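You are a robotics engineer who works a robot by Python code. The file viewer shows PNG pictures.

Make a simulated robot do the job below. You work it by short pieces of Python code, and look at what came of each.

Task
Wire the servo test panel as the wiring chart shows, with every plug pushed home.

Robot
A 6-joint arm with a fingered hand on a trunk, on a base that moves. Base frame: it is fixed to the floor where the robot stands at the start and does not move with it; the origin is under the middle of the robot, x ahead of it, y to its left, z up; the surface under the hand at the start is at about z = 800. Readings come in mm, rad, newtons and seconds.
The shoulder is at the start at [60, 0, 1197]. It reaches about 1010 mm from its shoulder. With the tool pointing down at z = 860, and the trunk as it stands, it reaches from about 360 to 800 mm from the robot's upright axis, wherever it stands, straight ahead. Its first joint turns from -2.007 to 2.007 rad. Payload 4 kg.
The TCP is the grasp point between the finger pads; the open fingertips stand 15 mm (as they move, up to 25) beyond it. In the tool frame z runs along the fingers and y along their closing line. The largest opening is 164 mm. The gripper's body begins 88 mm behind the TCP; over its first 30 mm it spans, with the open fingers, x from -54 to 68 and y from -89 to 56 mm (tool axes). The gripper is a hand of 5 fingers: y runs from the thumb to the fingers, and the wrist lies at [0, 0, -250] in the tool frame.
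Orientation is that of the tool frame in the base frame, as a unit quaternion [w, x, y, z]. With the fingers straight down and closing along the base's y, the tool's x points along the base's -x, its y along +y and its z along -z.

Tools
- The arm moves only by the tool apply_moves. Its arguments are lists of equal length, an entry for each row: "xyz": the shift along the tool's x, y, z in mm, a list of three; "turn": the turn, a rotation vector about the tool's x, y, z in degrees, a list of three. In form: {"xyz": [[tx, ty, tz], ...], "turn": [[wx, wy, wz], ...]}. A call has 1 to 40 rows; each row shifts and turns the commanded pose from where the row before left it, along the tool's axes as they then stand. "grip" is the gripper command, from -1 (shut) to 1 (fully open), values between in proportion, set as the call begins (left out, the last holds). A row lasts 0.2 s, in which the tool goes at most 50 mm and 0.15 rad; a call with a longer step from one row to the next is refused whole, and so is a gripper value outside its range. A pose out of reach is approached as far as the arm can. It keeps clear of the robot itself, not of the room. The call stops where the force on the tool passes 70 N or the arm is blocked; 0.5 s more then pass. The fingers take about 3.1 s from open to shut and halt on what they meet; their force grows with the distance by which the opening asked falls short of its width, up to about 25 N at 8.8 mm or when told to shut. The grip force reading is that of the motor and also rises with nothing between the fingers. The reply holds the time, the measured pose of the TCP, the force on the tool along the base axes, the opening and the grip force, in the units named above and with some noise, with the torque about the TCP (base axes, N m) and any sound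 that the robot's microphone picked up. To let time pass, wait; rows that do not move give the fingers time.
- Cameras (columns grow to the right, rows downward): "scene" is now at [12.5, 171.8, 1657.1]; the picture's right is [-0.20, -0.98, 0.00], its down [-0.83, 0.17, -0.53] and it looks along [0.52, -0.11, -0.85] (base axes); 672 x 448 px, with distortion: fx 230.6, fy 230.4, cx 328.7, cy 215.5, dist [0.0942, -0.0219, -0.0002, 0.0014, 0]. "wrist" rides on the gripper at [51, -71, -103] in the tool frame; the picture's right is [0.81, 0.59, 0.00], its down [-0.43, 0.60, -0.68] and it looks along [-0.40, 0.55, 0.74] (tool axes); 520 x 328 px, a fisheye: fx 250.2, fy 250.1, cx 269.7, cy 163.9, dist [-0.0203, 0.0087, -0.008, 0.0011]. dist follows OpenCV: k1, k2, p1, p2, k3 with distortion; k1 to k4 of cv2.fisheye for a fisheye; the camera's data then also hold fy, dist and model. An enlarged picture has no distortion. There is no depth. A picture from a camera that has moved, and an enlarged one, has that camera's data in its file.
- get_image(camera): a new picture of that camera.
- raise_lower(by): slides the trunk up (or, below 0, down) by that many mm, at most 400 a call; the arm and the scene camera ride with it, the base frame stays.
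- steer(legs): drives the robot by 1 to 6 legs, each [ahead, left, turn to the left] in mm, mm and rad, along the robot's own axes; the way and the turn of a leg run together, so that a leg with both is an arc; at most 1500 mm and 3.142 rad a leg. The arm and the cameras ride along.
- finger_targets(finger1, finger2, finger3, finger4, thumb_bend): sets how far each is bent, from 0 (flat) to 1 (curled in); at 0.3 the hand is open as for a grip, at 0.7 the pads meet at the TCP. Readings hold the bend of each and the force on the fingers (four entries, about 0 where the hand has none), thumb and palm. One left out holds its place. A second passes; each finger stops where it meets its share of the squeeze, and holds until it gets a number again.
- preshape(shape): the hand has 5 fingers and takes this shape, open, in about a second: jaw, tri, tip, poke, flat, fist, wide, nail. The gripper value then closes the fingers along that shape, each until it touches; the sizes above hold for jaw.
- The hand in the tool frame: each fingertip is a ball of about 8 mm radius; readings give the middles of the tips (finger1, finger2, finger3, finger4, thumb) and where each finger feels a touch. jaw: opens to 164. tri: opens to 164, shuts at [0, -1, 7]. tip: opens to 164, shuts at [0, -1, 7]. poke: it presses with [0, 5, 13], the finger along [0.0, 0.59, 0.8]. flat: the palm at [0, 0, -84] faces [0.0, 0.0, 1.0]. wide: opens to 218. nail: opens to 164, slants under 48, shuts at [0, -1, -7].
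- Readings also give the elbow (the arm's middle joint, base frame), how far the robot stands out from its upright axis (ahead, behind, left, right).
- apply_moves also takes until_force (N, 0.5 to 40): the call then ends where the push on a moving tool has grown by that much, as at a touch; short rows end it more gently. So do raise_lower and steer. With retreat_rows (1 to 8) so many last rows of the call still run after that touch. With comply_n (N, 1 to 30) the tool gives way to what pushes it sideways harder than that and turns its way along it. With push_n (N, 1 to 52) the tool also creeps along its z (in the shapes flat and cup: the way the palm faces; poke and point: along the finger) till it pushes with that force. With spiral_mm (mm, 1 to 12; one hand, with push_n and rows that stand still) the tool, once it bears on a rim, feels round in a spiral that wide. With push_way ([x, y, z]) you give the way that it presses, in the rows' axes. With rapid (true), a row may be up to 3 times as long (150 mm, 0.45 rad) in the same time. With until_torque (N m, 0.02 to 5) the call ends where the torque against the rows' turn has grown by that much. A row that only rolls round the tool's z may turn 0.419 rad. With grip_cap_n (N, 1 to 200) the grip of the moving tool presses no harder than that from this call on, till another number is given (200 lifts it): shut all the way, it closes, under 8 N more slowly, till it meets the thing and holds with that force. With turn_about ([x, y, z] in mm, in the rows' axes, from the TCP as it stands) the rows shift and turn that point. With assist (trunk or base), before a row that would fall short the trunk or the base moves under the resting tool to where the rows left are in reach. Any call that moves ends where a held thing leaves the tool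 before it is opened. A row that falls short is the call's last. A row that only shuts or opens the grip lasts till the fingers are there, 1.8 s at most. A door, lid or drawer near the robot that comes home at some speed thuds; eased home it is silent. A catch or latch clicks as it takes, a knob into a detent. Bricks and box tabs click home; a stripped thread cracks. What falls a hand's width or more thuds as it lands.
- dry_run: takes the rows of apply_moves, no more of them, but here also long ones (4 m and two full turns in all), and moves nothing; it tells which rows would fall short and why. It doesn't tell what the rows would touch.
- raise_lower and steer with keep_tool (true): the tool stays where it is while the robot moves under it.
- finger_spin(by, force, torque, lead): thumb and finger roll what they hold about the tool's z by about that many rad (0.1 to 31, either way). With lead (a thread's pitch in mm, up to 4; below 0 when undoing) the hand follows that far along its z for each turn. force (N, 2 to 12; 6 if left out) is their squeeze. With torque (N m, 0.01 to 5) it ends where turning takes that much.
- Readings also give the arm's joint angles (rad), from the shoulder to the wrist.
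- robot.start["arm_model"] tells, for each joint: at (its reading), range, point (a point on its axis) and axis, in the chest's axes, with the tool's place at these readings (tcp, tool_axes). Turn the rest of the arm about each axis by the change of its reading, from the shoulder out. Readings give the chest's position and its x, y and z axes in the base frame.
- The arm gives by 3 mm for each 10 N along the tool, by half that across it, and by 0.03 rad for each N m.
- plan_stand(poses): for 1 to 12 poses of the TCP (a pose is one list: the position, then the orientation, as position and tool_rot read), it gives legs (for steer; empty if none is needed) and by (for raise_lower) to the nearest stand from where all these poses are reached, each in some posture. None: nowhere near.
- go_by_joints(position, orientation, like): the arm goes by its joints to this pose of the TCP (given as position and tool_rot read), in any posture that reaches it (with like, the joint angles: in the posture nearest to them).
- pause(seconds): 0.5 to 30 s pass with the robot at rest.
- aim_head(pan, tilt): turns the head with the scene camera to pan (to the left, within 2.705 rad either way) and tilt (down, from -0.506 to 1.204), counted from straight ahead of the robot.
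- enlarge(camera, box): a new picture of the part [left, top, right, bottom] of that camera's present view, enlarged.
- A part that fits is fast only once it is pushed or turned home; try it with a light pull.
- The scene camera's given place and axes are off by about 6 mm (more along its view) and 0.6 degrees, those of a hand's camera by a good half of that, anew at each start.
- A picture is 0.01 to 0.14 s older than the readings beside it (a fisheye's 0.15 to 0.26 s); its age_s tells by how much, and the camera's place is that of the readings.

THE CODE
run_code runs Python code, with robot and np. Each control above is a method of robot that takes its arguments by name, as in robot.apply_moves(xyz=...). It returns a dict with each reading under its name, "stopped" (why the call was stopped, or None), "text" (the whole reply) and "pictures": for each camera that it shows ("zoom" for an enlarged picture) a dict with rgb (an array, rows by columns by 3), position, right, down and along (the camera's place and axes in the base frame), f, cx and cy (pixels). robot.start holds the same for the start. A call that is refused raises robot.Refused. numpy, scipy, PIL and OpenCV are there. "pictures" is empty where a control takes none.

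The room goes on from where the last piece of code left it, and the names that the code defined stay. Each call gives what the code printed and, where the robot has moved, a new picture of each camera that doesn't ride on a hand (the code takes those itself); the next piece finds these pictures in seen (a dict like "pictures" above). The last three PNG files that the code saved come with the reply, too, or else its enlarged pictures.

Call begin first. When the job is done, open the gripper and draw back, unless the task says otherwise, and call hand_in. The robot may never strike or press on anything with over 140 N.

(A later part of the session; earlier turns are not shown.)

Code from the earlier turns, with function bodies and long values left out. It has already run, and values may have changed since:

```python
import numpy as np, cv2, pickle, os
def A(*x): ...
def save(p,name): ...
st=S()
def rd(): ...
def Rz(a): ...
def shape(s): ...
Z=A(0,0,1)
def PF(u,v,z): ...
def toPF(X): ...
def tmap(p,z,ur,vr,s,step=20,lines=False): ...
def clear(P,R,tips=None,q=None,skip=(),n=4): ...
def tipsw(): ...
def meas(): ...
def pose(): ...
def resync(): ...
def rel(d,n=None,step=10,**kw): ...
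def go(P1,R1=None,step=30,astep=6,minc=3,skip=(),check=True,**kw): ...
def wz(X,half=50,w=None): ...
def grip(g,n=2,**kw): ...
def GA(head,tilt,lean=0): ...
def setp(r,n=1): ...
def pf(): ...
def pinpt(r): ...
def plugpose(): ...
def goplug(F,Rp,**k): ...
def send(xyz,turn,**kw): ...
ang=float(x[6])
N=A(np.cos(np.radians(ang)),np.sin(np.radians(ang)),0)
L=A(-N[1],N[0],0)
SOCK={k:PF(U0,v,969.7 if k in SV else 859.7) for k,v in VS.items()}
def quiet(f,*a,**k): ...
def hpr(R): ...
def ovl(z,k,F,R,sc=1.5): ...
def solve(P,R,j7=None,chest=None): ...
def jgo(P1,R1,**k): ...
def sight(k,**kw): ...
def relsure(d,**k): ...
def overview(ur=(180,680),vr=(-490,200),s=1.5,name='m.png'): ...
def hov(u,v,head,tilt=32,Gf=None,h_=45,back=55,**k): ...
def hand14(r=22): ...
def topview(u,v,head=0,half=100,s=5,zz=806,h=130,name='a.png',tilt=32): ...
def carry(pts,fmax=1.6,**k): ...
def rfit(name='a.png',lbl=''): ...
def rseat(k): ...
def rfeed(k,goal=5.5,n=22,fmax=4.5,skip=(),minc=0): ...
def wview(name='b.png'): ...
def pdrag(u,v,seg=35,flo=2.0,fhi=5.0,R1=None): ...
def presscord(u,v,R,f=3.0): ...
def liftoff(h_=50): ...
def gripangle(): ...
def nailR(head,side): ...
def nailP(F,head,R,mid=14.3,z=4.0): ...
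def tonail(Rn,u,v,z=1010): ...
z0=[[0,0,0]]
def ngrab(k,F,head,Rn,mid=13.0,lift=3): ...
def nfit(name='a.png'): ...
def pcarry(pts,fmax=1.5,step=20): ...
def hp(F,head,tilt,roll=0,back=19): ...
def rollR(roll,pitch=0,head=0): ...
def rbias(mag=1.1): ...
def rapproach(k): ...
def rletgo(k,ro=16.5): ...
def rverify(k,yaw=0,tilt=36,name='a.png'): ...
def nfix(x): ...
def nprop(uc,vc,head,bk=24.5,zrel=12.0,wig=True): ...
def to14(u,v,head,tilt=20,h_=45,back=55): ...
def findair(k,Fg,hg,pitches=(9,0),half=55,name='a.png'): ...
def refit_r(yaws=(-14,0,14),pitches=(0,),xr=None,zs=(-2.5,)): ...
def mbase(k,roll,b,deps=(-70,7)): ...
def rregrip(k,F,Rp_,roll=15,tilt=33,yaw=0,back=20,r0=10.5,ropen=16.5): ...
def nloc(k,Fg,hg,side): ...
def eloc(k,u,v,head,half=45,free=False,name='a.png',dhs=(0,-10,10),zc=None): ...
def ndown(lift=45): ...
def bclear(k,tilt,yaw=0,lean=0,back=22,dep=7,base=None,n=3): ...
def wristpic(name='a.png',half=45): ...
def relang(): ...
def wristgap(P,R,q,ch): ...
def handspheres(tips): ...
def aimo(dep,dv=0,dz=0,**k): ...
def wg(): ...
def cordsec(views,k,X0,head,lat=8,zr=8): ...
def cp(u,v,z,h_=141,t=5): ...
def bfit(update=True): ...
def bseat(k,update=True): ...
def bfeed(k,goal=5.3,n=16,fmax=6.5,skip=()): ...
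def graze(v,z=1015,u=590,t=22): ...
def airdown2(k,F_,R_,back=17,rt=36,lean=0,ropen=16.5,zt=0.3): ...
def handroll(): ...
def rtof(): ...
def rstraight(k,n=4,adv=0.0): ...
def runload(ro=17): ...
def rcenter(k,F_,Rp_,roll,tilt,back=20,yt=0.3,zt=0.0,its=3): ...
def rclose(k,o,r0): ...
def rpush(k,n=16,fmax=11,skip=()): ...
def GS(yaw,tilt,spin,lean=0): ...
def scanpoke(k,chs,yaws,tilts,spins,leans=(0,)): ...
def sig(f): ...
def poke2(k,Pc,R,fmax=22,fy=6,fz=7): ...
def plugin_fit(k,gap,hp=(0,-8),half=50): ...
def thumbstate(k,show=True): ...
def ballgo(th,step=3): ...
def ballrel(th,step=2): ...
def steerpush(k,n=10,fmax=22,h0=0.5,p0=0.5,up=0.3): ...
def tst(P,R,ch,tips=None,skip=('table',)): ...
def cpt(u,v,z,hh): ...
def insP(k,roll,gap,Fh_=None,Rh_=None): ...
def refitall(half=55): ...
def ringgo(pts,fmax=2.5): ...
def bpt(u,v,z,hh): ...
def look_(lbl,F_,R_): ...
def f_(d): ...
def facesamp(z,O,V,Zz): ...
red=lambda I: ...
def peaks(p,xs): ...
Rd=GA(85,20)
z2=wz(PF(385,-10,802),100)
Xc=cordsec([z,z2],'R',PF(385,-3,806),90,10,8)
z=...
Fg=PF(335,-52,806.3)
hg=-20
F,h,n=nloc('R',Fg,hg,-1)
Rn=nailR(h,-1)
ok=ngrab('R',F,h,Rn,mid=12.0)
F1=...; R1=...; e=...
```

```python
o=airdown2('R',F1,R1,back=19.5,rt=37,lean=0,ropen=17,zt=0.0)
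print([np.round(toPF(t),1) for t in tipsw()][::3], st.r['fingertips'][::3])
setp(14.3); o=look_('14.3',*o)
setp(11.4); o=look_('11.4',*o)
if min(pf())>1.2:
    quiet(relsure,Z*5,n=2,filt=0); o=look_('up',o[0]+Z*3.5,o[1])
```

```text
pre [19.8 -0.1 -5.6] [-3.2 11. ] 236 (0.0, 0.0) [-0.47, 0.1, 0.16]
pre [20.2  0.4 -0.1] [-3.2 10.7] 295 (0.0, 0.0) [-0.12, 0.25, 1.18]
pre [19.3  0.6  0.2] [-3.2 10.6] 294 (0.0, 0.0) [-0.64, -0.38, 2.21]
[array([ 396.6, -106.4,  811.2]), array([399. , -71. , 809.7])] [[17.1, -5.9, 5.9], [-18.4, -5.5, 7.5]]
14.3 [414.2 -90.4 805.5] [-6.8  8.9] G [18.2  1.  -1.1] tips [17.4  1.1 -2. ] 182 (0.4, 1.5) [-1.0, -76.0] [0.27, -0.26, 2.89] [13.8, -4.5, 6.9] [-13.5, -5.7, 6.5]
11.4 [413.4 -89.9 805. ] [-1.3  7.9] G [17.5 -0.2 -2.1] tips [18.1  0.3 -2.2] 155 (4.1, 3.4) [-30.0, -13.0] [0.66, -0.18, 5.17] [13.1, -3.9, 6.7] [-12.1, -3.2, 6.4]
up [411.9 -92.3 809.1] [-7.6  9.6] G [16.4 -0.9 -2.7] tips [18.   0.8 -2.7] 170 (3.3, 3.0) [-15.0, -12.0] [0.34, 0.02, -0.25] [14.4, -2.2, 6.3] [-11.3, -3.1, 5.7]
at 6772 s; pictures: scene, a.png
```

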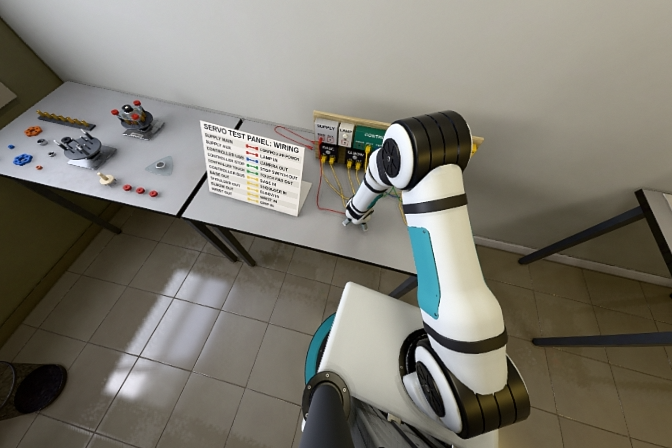

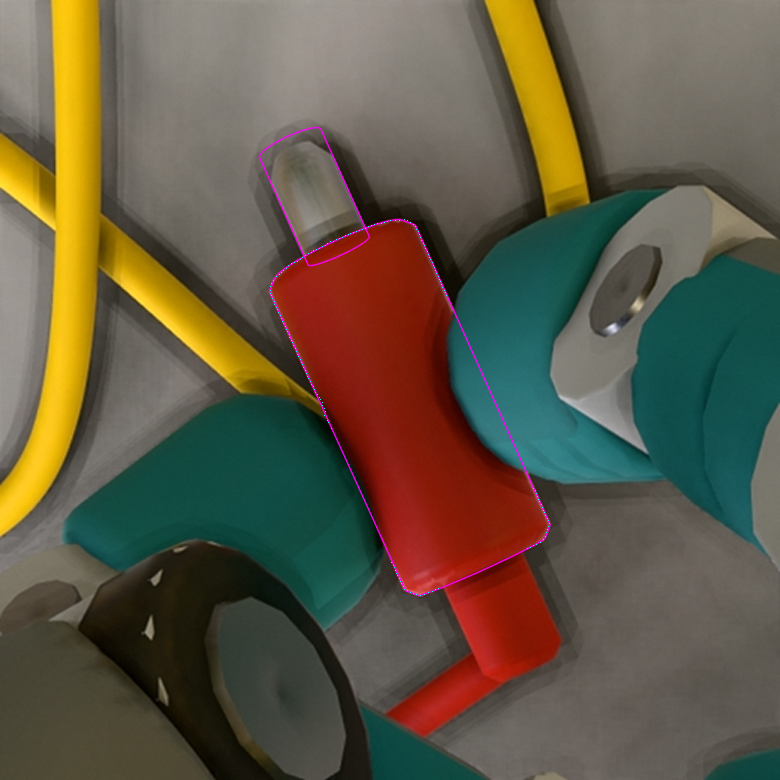

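```python
F_,R_=o
quiet(rel,-Z*3.2+N*1.0,step=1.5,until_force=2.0); rd()
setp(17.5); o=look_('open',F_-Z*3.5+N,R_)
relsure(Z*12,step=4)
o=airdown2('R',o[0],o[1],back=22,rt=37,lean=1,ropen=17,zt=0.0)
print([np.round(toPF(t),1) for t in tipsw()][::3], st.r['fingertips'][::3])
setp(14.3); o=look_('14.3',*o)
```

```text
open [412.7 -90.4 805.6] [-10.6   9.7] G [16.5  1.4 -4.2] tips [15.1  1.  -5.1] 264 (0.1, 0.0) None [0.05, 0.22, 0.02] [16.9, -5.4, 7.0] [-17.4, -6.0, 7.2]
pre [24.3 -0.4 -6. ] [-10.3  10.2] 231 (0.0, 0.0) [0.03, -0.24, -0.07]
pre [22.2  0.3  0.3] [-10.3  10.4] 295 (0.0, 0.1) [-0.31, -0.08, -0.22]
pre [21.8  0.6  0.2] [-10.2  10.5] 295 (0.0, 0.0) [0.05, -0.05, 0.05]
[array([ 390.4, -105.1,  810.6]), array([397.2, -70.6, 811. ])] [[17.8, -5.7, 7.0], [-17.4, -6.0, 7.2]]
14.3 [413.3 -89.3 806.1] [-2.6 10.6] G [21.6 -1.   0. ] tips [20.8 -0.5 -0.7] 182 (0.1, 0.4) [None, -84.0] [-0.08, 0.28, 0.09] [14.7, -5.7, 7.0] [-14.0, -4.7, 6.9]
at 6785 s; pictures: scene, a.png
```

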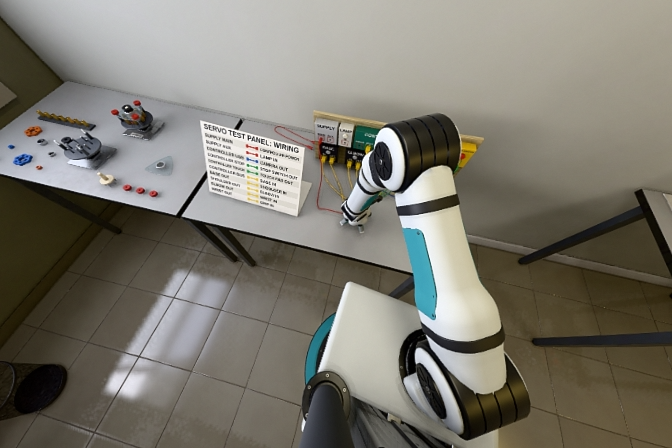

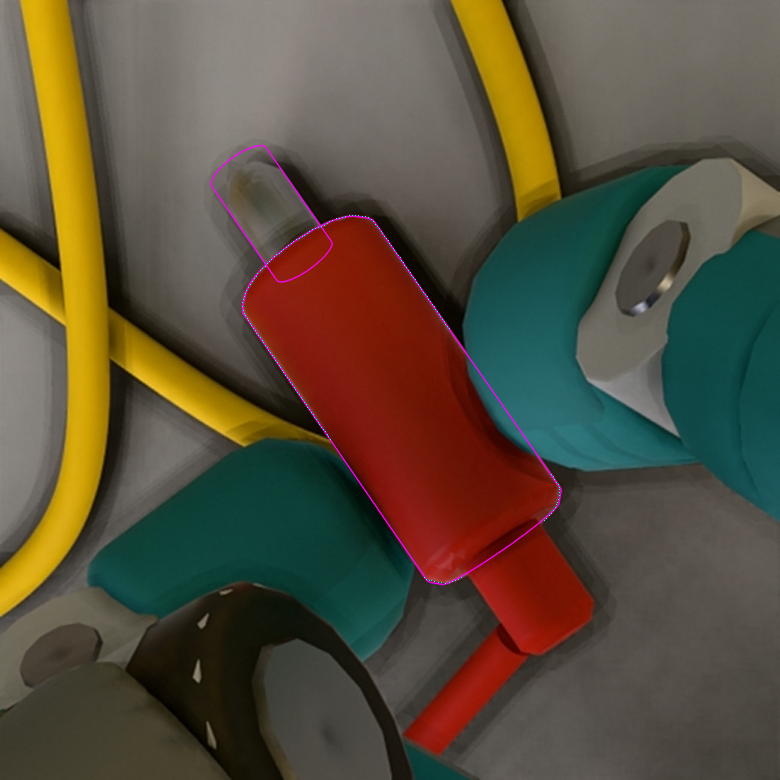

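```python
P,R=pose(); G=P+R@pinpt(13.0); R2=Rz(5.5)@R
quiet(go,G+o[1]@A([0,-0.5,0])-R2@pinpt(13.0),R2,step=2,astep=3,check=False)
o=look_('turned',*o)
setp(11.2); o=look_('11.2',*o)
if min(pf())>1.2:
    quiet(relsure,Z*5,n=2,filt=0); o=look_('up',o[0]+Z*3.5,o[1])
```

```text
turned [412.2 -84.9 804.5] [ 7.7 13.2] G [20.9  0.1 -0.8] tips [21.2  0.9 -1.6] 170 (0.5, 0.6) [3.0, -6.0] [-0.22, -0.37, 0.21] [14.2, -5.7, 7.3] [-12.6, -3.3, 5.3]
11.2 [412.5 -89.8 804.9] [-7.1 10.9] G [21.   0.4 -1.3] tips [20.8  2.8 -1.6] 169 (6.1, 2.8) [-74.0, -16.0] [0.08, 0.15, 1.2] [14.7, -3.0, 7.8] [-10.0, -5.6, 5.7]
up [411.8 -93.3 812.7] [-27.5   5.8] G [20.1  4.1 -0.4] tips [20.9  0.2 -1.4] 141 (4.1, 4.2) [2.0, -3.0] [0.02, 0.02, -0.04] [7.9, -2.9, 5.4] [-15.7, -7.5, 7.7]
at 6790 s; pictures: scene, a.png
```

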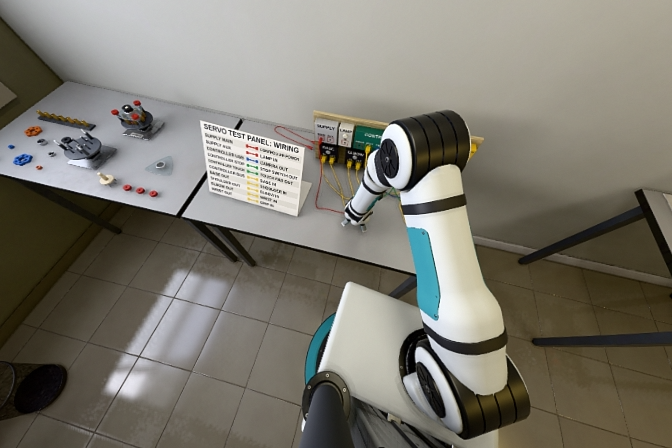

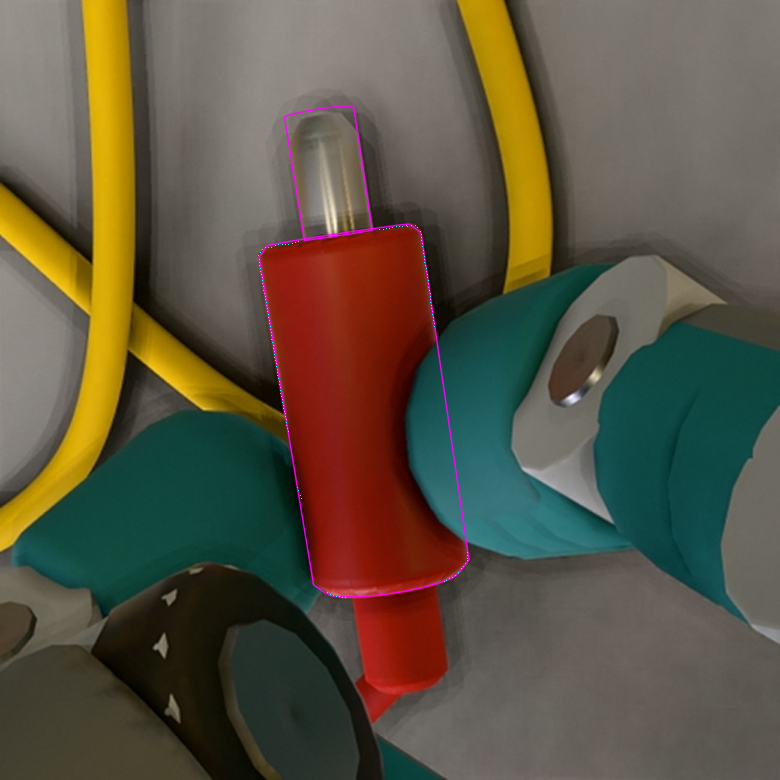

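```python
quiet(relsure,-Z*2,n=1,filt=0)
setp(12.6); o=look_('12.6',o[0]-Z*2,o[1])
print(st.r['bend'])
```

```text
12.6 [409.4 -86.8 804.5] [ 2.1 12.1] G [18.6  0.3 -4.8] tips [18.4  0.6 -5.3] 191 (0.1, 0.1) None [-0.1, 0.12, 0.4] [14.2, -4.9, 7.0] [-13.7, -4.1, 6.6]
[0.67, 0.76, 0.76, 0.67, 1.0]
at 6792 s; pictures: scene, a.png
```

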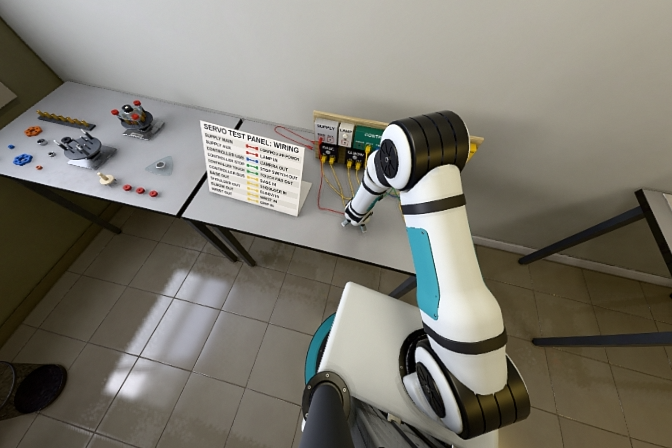

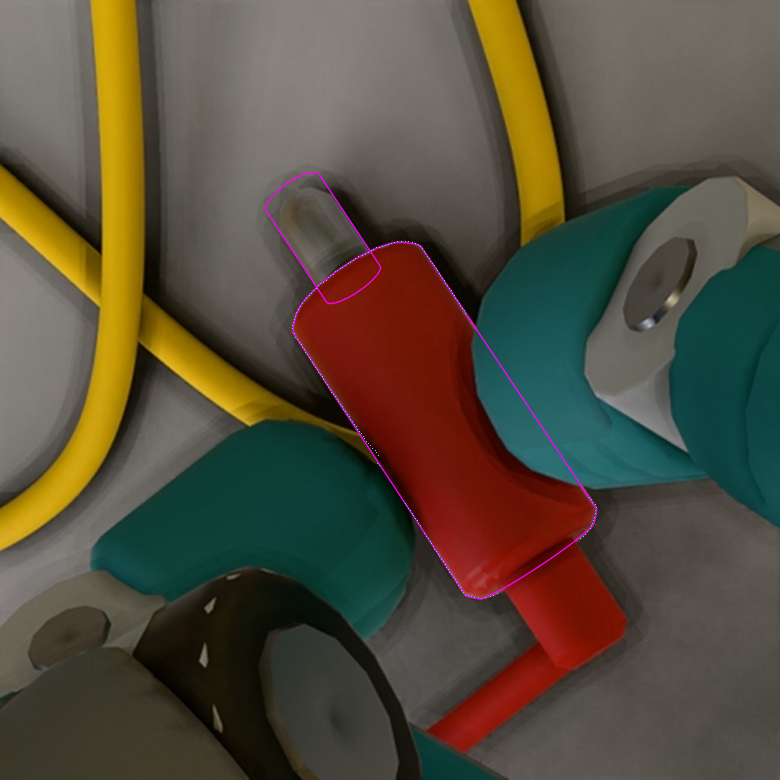

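```python
setp(17.5); relsure(Z*8,step=4)
o=airdown2('R',o[0],o[1],back=19.5,rt=37,lean=0,ropen=17,zt=-0.2)
print([np.round(toPF(t),1) for t in tipsw()][::3], st.r['fingertips'][::3])
setp(12.8); o=look_('12.8',*o)
if min(pf())>1.0:
    quiet(relsure,Z*5,n=2,filt=0); o=look_('up',o[0]+Z*3.5,o[1])
```

```text
pre [21.  -0.8 -4.9] [ 2.9 13.9] 229 (0.0, 0.1) [0.12, 0.07, 0.17]
pre [19.3  0.6 -0.4] [ 2.9 14.2] 294 (0.0, 0.0) [0.03, -0.13, -0.01]
pre [19.3  0.6 -0.5] [ 3.  14.3] 294 (0.0, 0.1) [-0.17, -0.17, 0.45]
[array([ 392.3, -105.9,  810.9]), array([391.6, -71.7, 811.8])] [[17.0, -5.5, 7.2], [-17.2, -6.4, 6.7]]
12.8 [408.7 -87.6 805.2] [ 3.4 14.1] G [19.2  0.3 -0.6] tips [18.4  0.1 -0.9] 185 (0.3, 0.2) None [0.22, 0.05, 0.11] [14.1, -4.3, 7.5] [-14.5, -5.3, 7.1]
at 6802 s; pictures: scene, a.png
```

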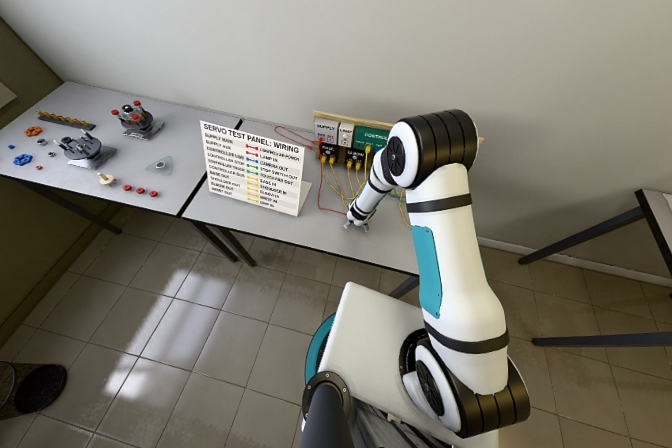

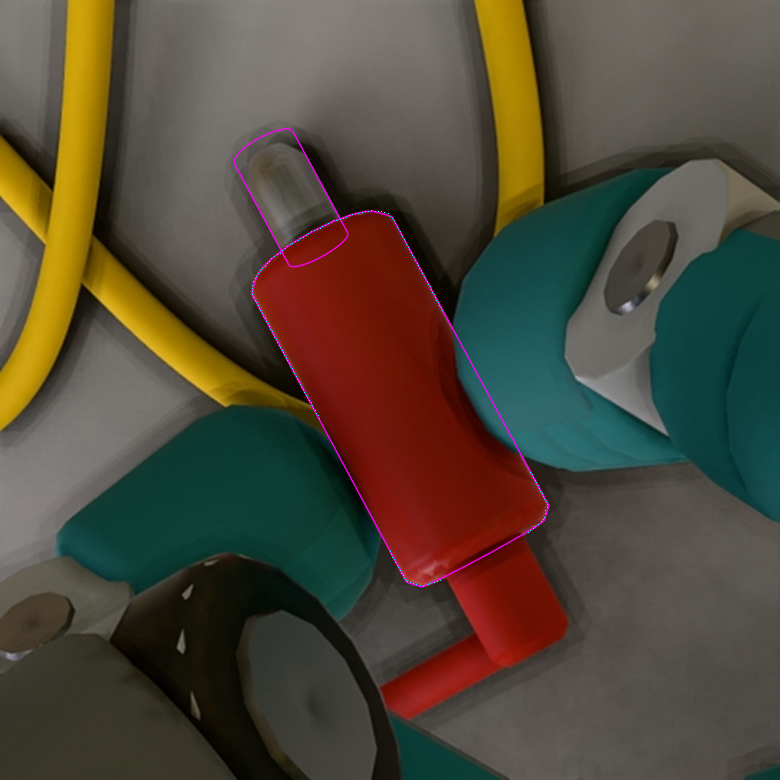

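```python
send(z0,z0,grip_cap_n=13); print(st.r['shape'],st.r['bend'])
setp(11.0); o=look_('cap13',*o)
if min(pf())>1.0:
    quiet(relsure,Z*5,n=2,filt=0); o=look_('up',o[0]+Z*4,o[1])
```

```text
fingers [0.67, 0.76, 0.76, 0.67, 1.0]
cap13 [408.4 -87.8 805.7] [ 8.9 11.6] G [18.8 -1.4 -1.1] tips [18.7 -0.5 -1.2] 160 (3.0, 3.2) [-2.0, -1.0] [0.36, 0.31, 0.02] [13.1, -4.8, 7.6] [-11.2, -3.6, 6.4]
up [408.3 -87.8 810.6] [ 9.2 12.2] G [18.7 -1.5 -1. ] tips [18.7 -0.2 -1.6] 162 (3.0, 3.1) [7.0, -15.0] [-0.06, 0.03, -0.46] [13.1, -4.8, 7.6] [-10.4, -4.2, 5.5]
at 6805 s; pictures: scene, a.png
```

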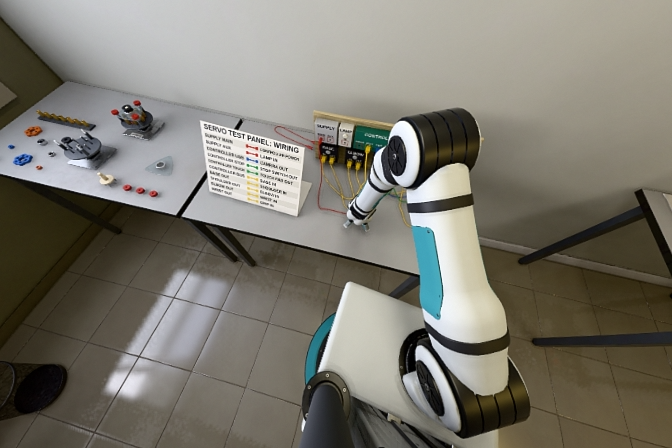

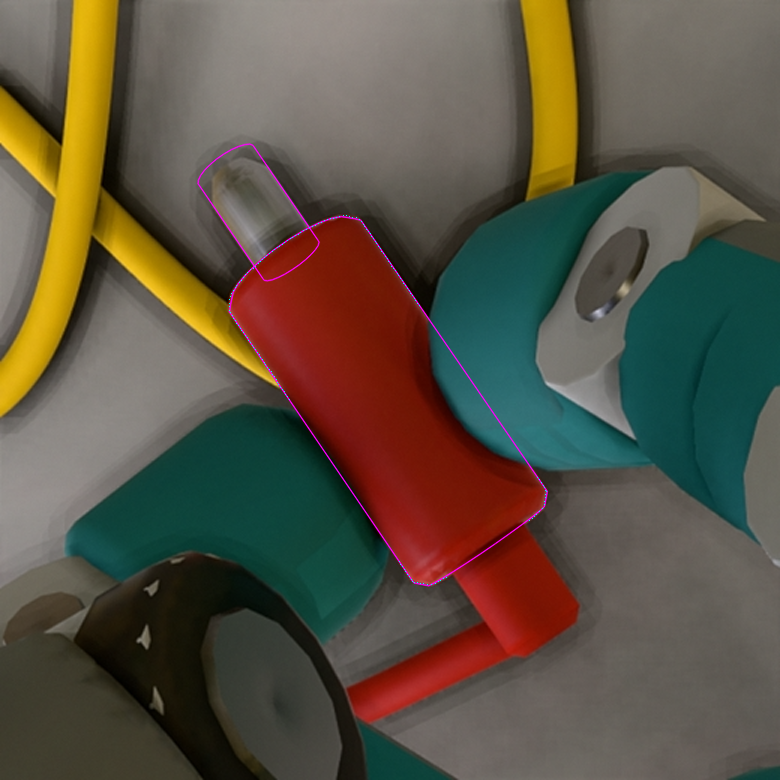

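```python
P,R=pose(); st.k='R'; st.Fh=R.T@(o[0]-P); st.Rh=R.T@o[1]
goplug(o[0]+Z*40,o[1],step=8); rd(); rfit(None); print(gripangle(),rtof(),handroll(),st.r['fingertips'][::3])
ok=st.rel[2]>-2.8 and min(pf())>2 and carry([(440,-60,920,4,5),(490,-30,970,0,0)])
if ok:
    rfit(None)
    for roll in (-18,-22,-26):
        P_,R_=insP('POWER',roll,3.5); m,q=solve(P_,R_)
        print(roll,round(m,2),clear(P_,R_,None,q,(),3))
    goplug(SOCK['POWER']-N*65+Z*2,rollR(-21),step=15,astep=5); rd(); rfit(None)
    st.sk=None; sight('POWER')
    rapproach('POWER'); print(gripangle(), clear(*pose())[:2], st.rel, st.r['fingertips'][::3], rtof())
```

```text
plug [408.2 -87.  849.9] [ 9.3 12.5] rel [19.   0.1 -2.3] n 178 (3.1, 3.1) x 13.1 -10.4
[9.0, -6.0] 37.0 1.7 [[13.1, -4.8, 7.6], [-10.4, -4.2, 5.5]]
(440, -60, 920, 4, 5) F [-0.5  0.2  0. ] (3.2, 3.1)
(490, -30, 970, 0, 0) F [-0.2 -0.3 -0. ] (3.1, 2.9)
 plug [490.1 -29.6 970. ] [-0.  -0.7] rel [19.   0.1 -2.4] n 176 (3.1, 2.9) x 13.1 -10.4
-18 0.68 [(6.3, 'plugBUS', 'f1l2'), (12.7, 'lamp', 'f4l1'), (13.0, 'upper', 'f4l1')]
-22 0.61 [(7.9, 'plugBUS', 'f1l2'), (13.0, 'upper', 'f4l1'), (13.5, 'lamp', 'f4l0')]
-26 0.54 [(9.6, 'plugBUS', 'f1l2'), (13.0, 'upper', 'f4l1'), (14.9, 'lamp', 'f4l0')]
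 plug [560.5 -24.3 971.5] [0.3 0.5] rel [19.1 -0.8 -2.2] n 161 (3.1, 3.0) x 13.1 -10.4
sight [ 0.34 -1.69 -0.5 ] rms 0.02 AUX LAMP POWER
sight [ 0.94 -0.46 -0.49] rms 0.06 AUX LAMP POWER
 plug [589.  -26.3 968.8] [0.3 1.1] rel [19.2 -0.7 -2.4] n 163 (3.1, 3.2) x 13.1 -10.4
sight [ 1.57 -0.3   0.27] rms 0.01 AUX LAMP POWER
 plug [605.7 -25.1 968.6] [-0.2 -1.6] rel [19.1 -0.7 -2.3] n 166 (3.1, 3.1) x 13.1 -10.4
bias 0.02 -1.07 gap 12.4 [-2.9 -0.  -0.9] [0.1 0. ] [ 0.1 -0.1  0.2] (3.0, 3.1)
[-20.0, 4.0] [(7.4, 'plugBUS', 'f1l2'), (20.3, 'lamp', 'f4l1')] [19.05 -0.74 -2.28] [[13.1, -4.8, 7.6], [-10.4, -4.2, 5.5]] 35.7
at 6820 s; pictures: scene, a.png
```

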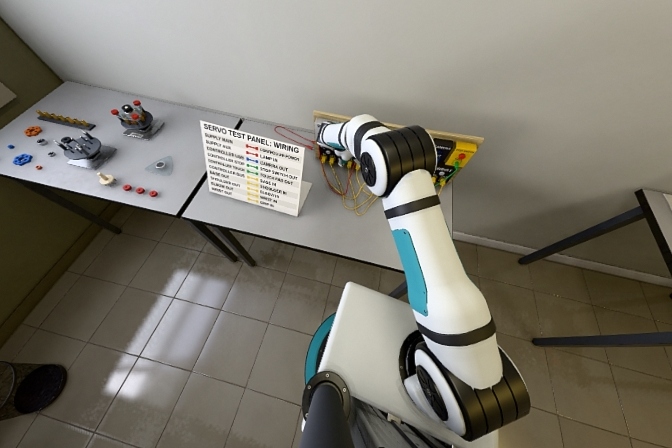

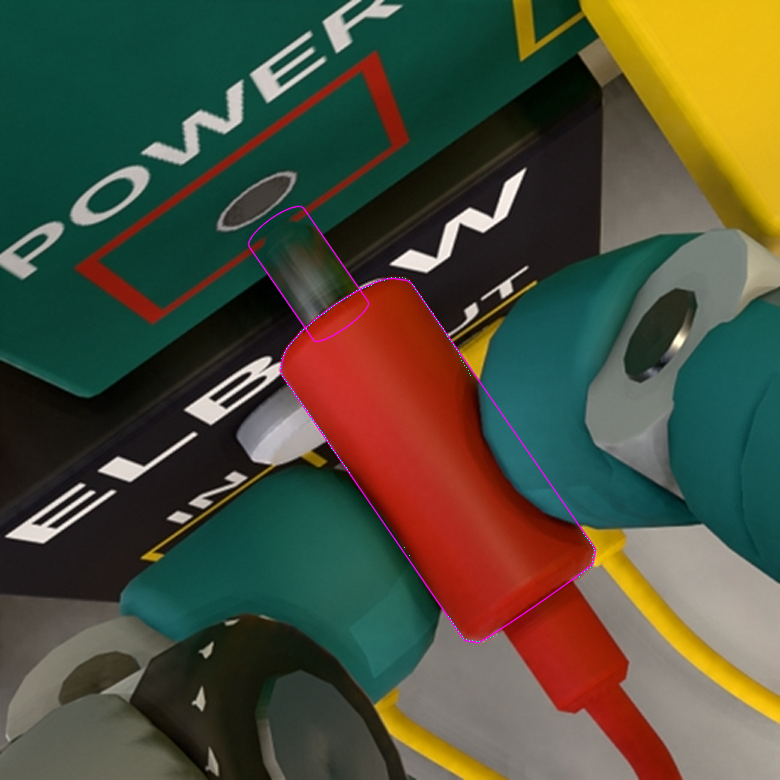

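```python
def framefix(z,T):
    V,Zz=np.meshgrid(np.arange(18,-18,-0.1),np.arange(18,-18,-0.1))
    for it in range(3):
        I=facesamp(z,T,V,Zz); r_=red(I)
        sel=(Zz[:,0]>-1)&(Zz[:,0]<8); a,b=peaks(r_[sel].mean(0),V[0])
        s2=(np.abs(V[0])>5.5)&(np.abs(V[0])<10.5); c,d=peaks(r_[:,s2].mean(1),Zz[:,0])
        sc_=(a-b)/26.45; Pm=T+L*(a+b)/2+Z*(c+d)/2
        T=z['position']+(Pm-z['position'])/sc_
    return T,(a-b,c-d),I
T2,sz,I=framefix(st.z,st.T); print(np.round(toPF(T2-SOCK['POWER']),2),np.round(toPF(st.T-SOCK['POWER']),2),sz)
rd(); gap,t,e,f=rseat('POWER'); T3,sz,I=framefix(st.z,st.T); print(np.round(toPF(T3-SOCK['POWER']),2),sz,t,e[:2])
save(I.astype(np.uint8),'b.png')
```

```text
[ 1.34 -0.15  0.35] [ 1.57 -0.3   0.27] (np.float64(26.450613405345813), np.float64(21.46349630593606))
[ 1.36 -0.19  0.31] (np.float64(26.450012418907953), np.float64(21.467632918871097)) [-2.88 -0.02 -0.88] [ 0.13 -0.03]
at 6820 s; pictures: scene, b.png
```

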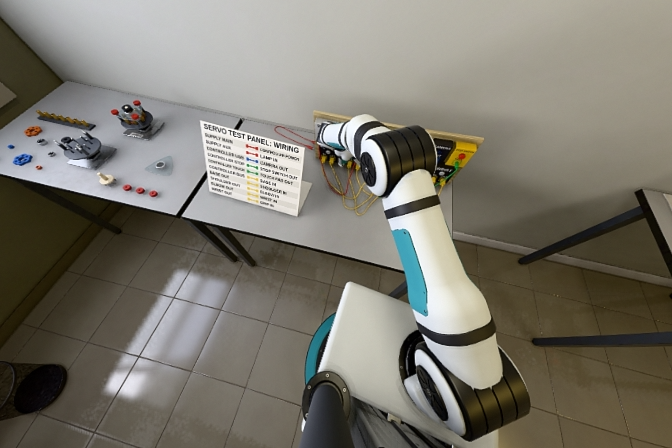

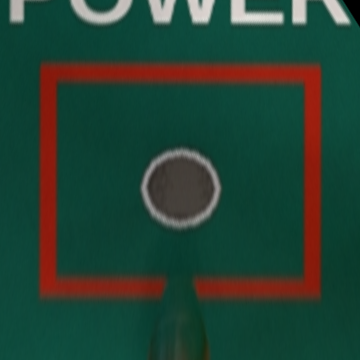

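```python
st.snd=False
quiet(rel,N*6.8-Z*0.35+L*0.1,n=3,filt=0); rd()
gap,t,e,f=rseat('POWER'); print('gap %.1f'%gap,np.round(t,1),np.round(e[:2],1),np.round(st.rel,1),st.inf['n'],np.round(f,1),pf(),st.r['fingertips'][::3])
save(ovl(st.z,st.k,*plugpose()),'a.png')
```

```text
gap 8.2 [ 1.3  0.2 -1.2] [-0.8  0.1] [18.6  1.  -2.2] 145 [-2.2 -0.4 -0.2] (2.9, 2.8) [[14.0, -3.3, 7.3], [-8.7, -2.6, 4.7]]
at 6822 s; pictures: scene, a.png
```

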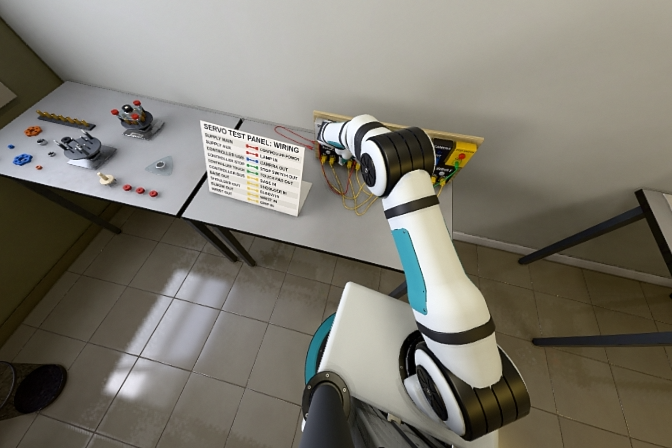

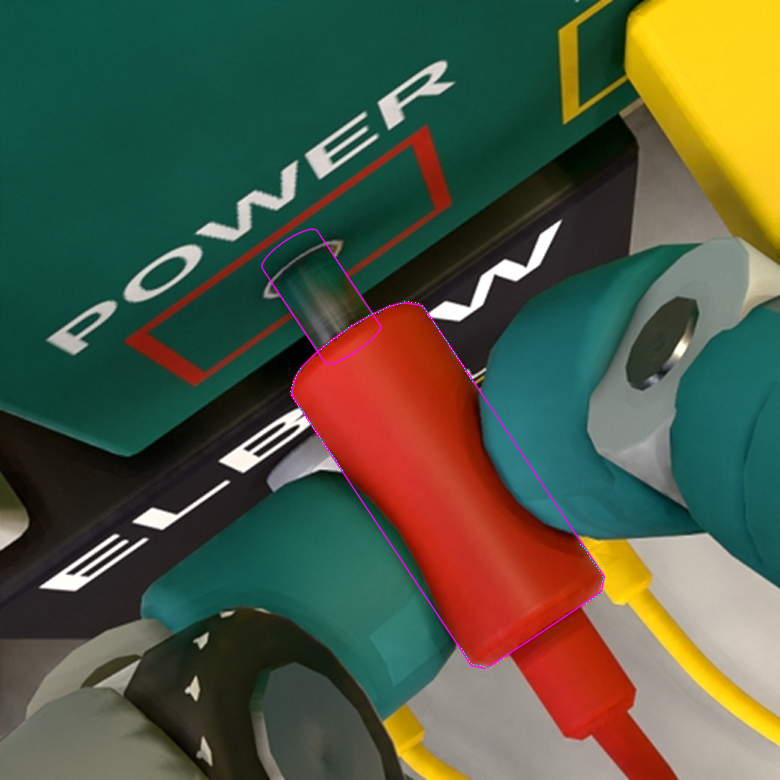

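```python
rd(); print(toPF(st.r['mean force']),pf())
z=wz(st.T-N*2,28); T4,sz,I=framefix(wz(st.T,60),st.T); print(np.round(toPF(T4-SOCK['POWER']),2),sz)
img=np.clip((z['rgb'].astype(float)/255)**0.6*255,0,255).astype(np.uint8)
V,Zz=np.meshgrid(np.arange(9,-9,-0.04),np.arange(12,-14,-0.05))
I=facesamp(z,T4,V,Zz); I=np.clip((I/255)**0.6*255,0,255).astype(np.uint8)
save(np.hstack([img,I]),'a.png')
F_,R_=quiet(rfit,None); print(toPF(F_+R_[:,0]*9.5-T4))
```

```text
[-2.14 -0.33 -0.16] (2.9, 2.8)
[ 1.31 -0.04  0.07] (np.float64(26.450595456236925), np.float64(21.496738041072014))
[ 2.   -0.08 -0.88]
at 6822 s; pictures: scene, a.png
```

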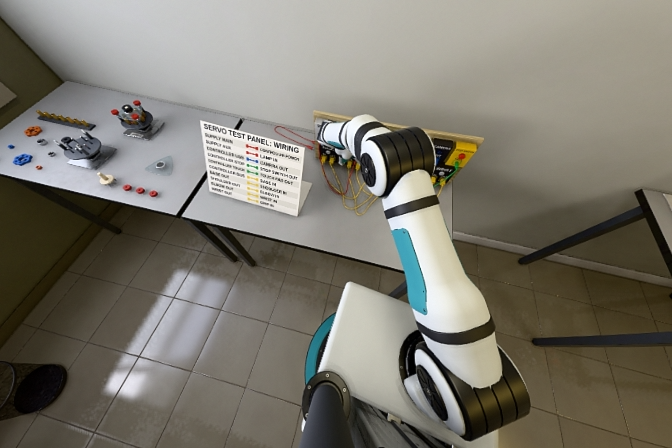

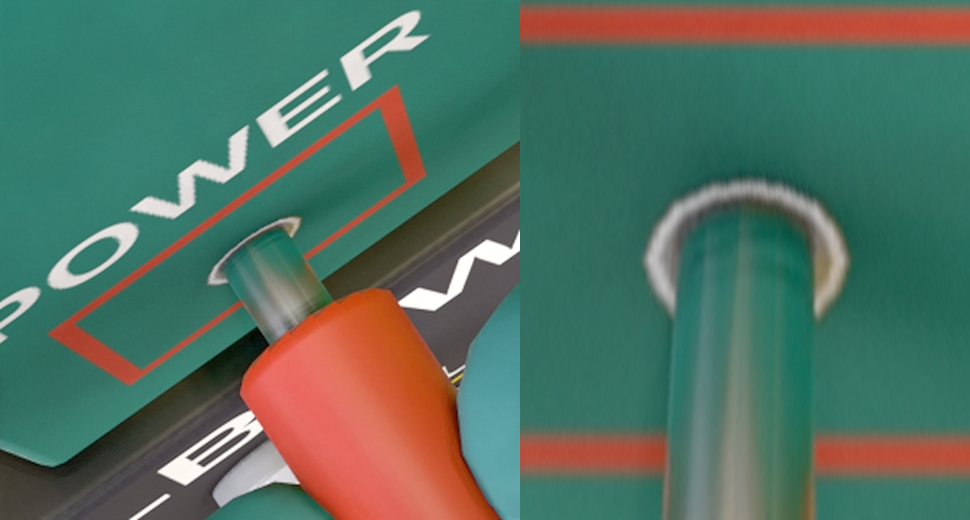

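```python
def stt(k,lbl=''):
    rd(); gap,t,e,f=rseat(k); print(lbl,'gap %.1f'%gap,np.round(t,1),np.round(e[:2],1),np.round(st.rel,1),st.inf['n'],np.round(f,1),pf(),st.r['fingertips'][::3]); return gap,t,e,f
quiet(rel,-N*0.7+Z*1.4,n=2,filt=0); g,t,e,f=stt('POWER','up')
if g>7.5 and min(pf())>2:
    quiet(rel,-Z*2.8,n=3,filt=0); g,t,e,f=stt('POWER','down')
save(ovl(st.z,st.k,*plugpose()),'a.png')
```

```text
up gap 7.1 [ 2.4  0.6 -0.5] [-0.1  1.9] [19.4  1.2 -2.6] 143 [ 0.4 -0.1 -0.2] (2.9, 2.8) [[14.4, -4.8, 7.0], [-8.7, -2.6, 4.7]]
at 6824 s; pictures: scene, a.png
```

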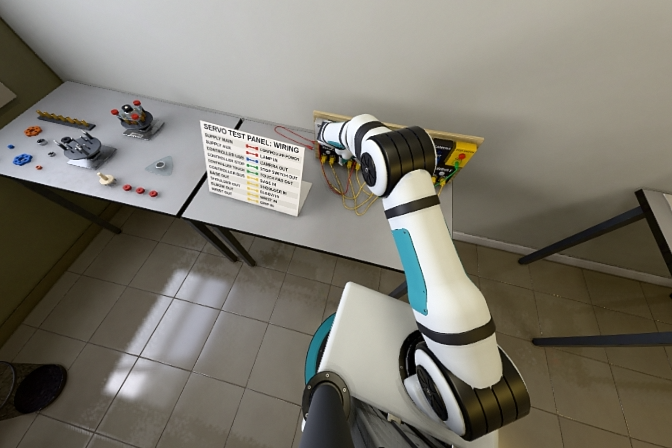

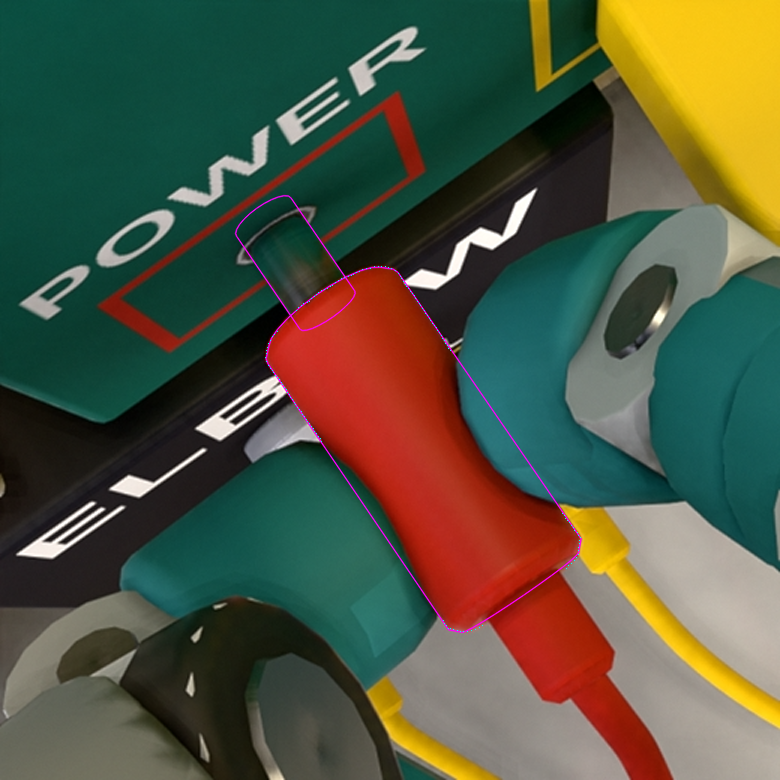

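```python
out=rfeed('POWER',goal=3.8,fmax=3.0)
```

```text
gap 6.9 tip[ 2.6 -0.1 -0.9] hp[-1.5  2.7] rel[19.2  1.1 -2.5] n145 F[-0.2 -0.1 -0.1] (2.9, 2.7) 
gap 7.5 tip[ 1.9  0.  -1.4] hp[-0.1  2.7] rel[18.8  1.1 -2.3] n144 F[-1.7  0.2 -0.1] (2.8, 2.9) 
gap 6.9 tip[ 2.6  0.1 -1.6] hp[0.  2.5] rel[18.8  1.1 -2.4] n145 F[-1.9 -0.1 -0.1] (2.7, 2.9) 
gap 6.9 tip[ 2.6 -0.  -1.4] hp[-0.1  2.1] rel[18.2  1.  -2.2] n146 F[-2.5 -0.  -0. ] (3.0, 3.0) 
gap 6.2 tip[ 3.3 -0.  -1.5] hp[-0.   2.4] rel[18.1  1.  -2.2] n143 F[-2.3 -0.2  0.2] (3.0, 3.1) 
gap 5.9 tip[ 3.6  0.7 -2. ] hp[1.8 1.6] rel[17.6  0.9 -2.4] n141 F[-3.2  0.   0.1] (3.2, 3.3) 
force
at 6830 s; pictures: scene, a.png
```

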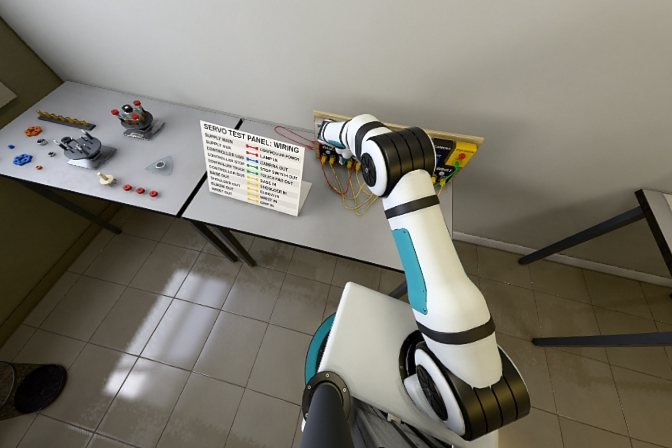

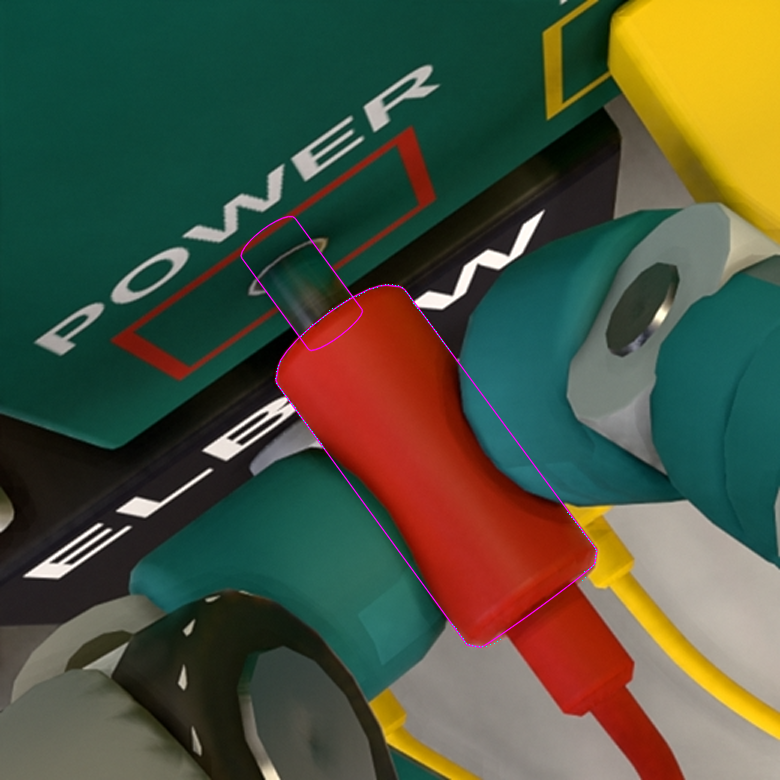

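```python
def st2(k,lbl=''):
    rd(); f=toPF(st.r['mean force']); F_,R_=quiet(rfit,None); T,sz,I=framefix(st.z,st.T)
    gap=float((T-F_)@N); t=toPF(F_+R_[:,0]*9.5-T); e=hpr(R_); st.gap=gap
    print(lbl,'gap %.1f'%gap,np.round(t,1),np.round(e[:2],1),np.round(st.rel,1),st.inf['n'],np.round(f,1),pf(),'T',np.round(toPF(T-st.T),1),'SND' if st.snd else ''); return gap,t,e,f
st2('POWER','now')
for d_,lbl in ((Z*1.5+L*0.5,'up'),(Z*0.8+N*0.8,'up2')):
    quiet(rel,d_,n=2,filt=0); g,t,e,f=st2('POWER',lbl)
    if min(pf())<2 or g<4.6: break
save(ovl(st.z,st.k,*plugpose()),'a.png')
```

```text
now gap 6.8 [ 2.7 -0.  -0.4] [1.9 1.6] [17.7  0.9 -2.6] 141 [-3.2  0.   0.4] (3.1, 3.3) T [ 1.6  0.8 -1.7] 
up gap 6.6 [ 2.9 -0.  -0.3] [1.6 2.8] [17.9  1.1 -2.6] 130 [-3.3  0.1 -0.3] (3.2, 3.3) T [ 1.1  1.1 -1. ] 
up2 gap 6.3 [ 3.1 -0.1 -0.3] [0.5 4.7] [17.4  1.  -2.4] 124 [-3.   0.2  0.5] (3.3, 3.3) T [ 1.   0.6 -0.9]
at 6833 s; pictures: scene, a.png
```

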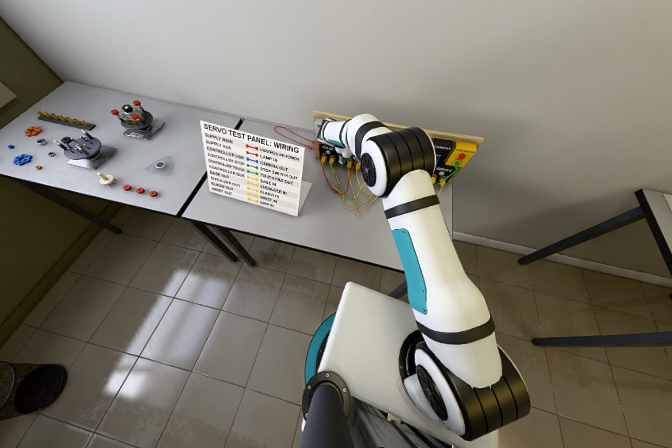

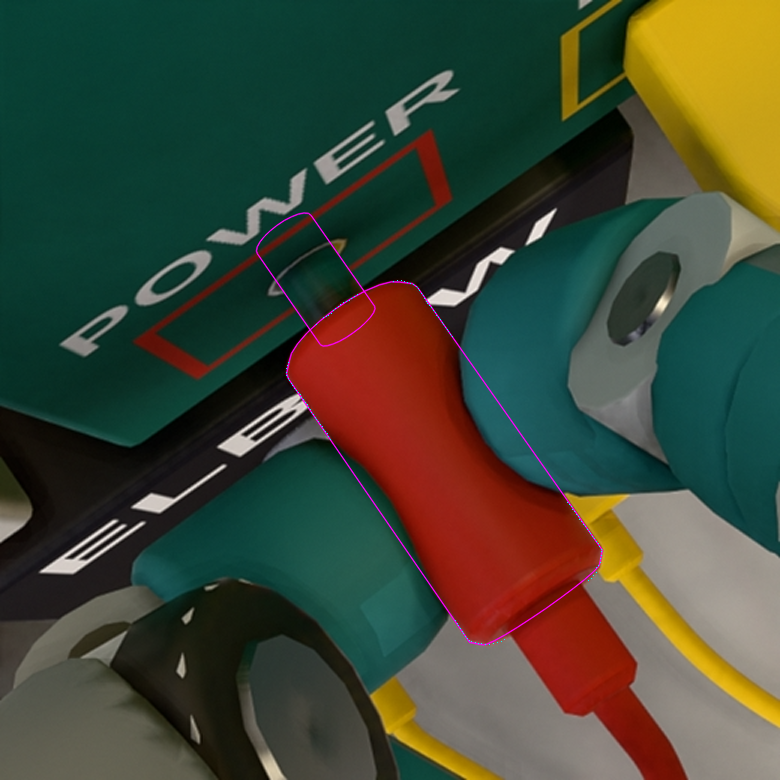

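```python
seq=[(-Z*3.0+N*0.3,'dn'),(-Z*1.2-L*1.0+N*0.5,'dn-r'),(L*2.0+N*0.5,'l'),(Z*2.0-L*1.0+N*0.5,'up'),(-Z*1.5+N*0.5,'dn')]
for d_,lbl in seq:
    quiet(rel,d_,n=2,filt=0); g,t,e,f=st2('POWER',lbl)
    if min(pf())<2 or g<4.6 or st.rel[0]<14.5 or st.rel[2]<-3.6 or max(abs(e[0]),abs(e[1]))>7: break
print(clear(*meas())[:2], st.r['fingertips'][::3], gripangle())
save(ovl(st.z,st.k,*plugpose()),'a.png')
```

```text
dn gap 6.4 [ 3.1 -0.  -0.8] [0.5 0.4] [16.8  1.  -2.1] 145 [-3.4  0.   0.2] (3.3, 3.2) T [ 1.   0.6 -1.1] 
dn-r gap 6.3 [ 3.2 -0.1 -0.2] [ 0.7 -4.6] [16.3  1.  -2.1] 146 [-2.6 -0.4  0.2] (3.4, 3.3) T [ 1.1 -0.3 -0.6] 
l gap 6.2 [ 3.2 -0.1 -0.4] [-0.9 -5.9] [15.9  1.  -2.1] 148 [-2.7 -0.4 -0.1] (3.5, 3.0) T [1.2 0.9 0.1] 
up gap 6.0 [ 3.5 -0.1 -0.1] [ 0.7 -2.4] [15.   1.  -2.1] 149 [-3.   0.1 -0.5] (3.2, 3.2) T [0.5 0.6 0.2] 
dn gap 5.9 [ 3.6 -0.1 -0.2] [ 0.5 -3.4] [14.5  0.9 -2. ] 149 [-3.3 -0.1  0.1] (3.3, 3.2) T [ 0.4  0.5 -0.8] 
[(5.6, 'plugBUS', 'f1l2'), (8.0, 'upper', 'f4l1')] [[13.9, -4.0, 6.6], [-7.8, -0.7, 5.0]] [-24.0, 23.0]
at 6839 s; pictures: scene, a.png
```

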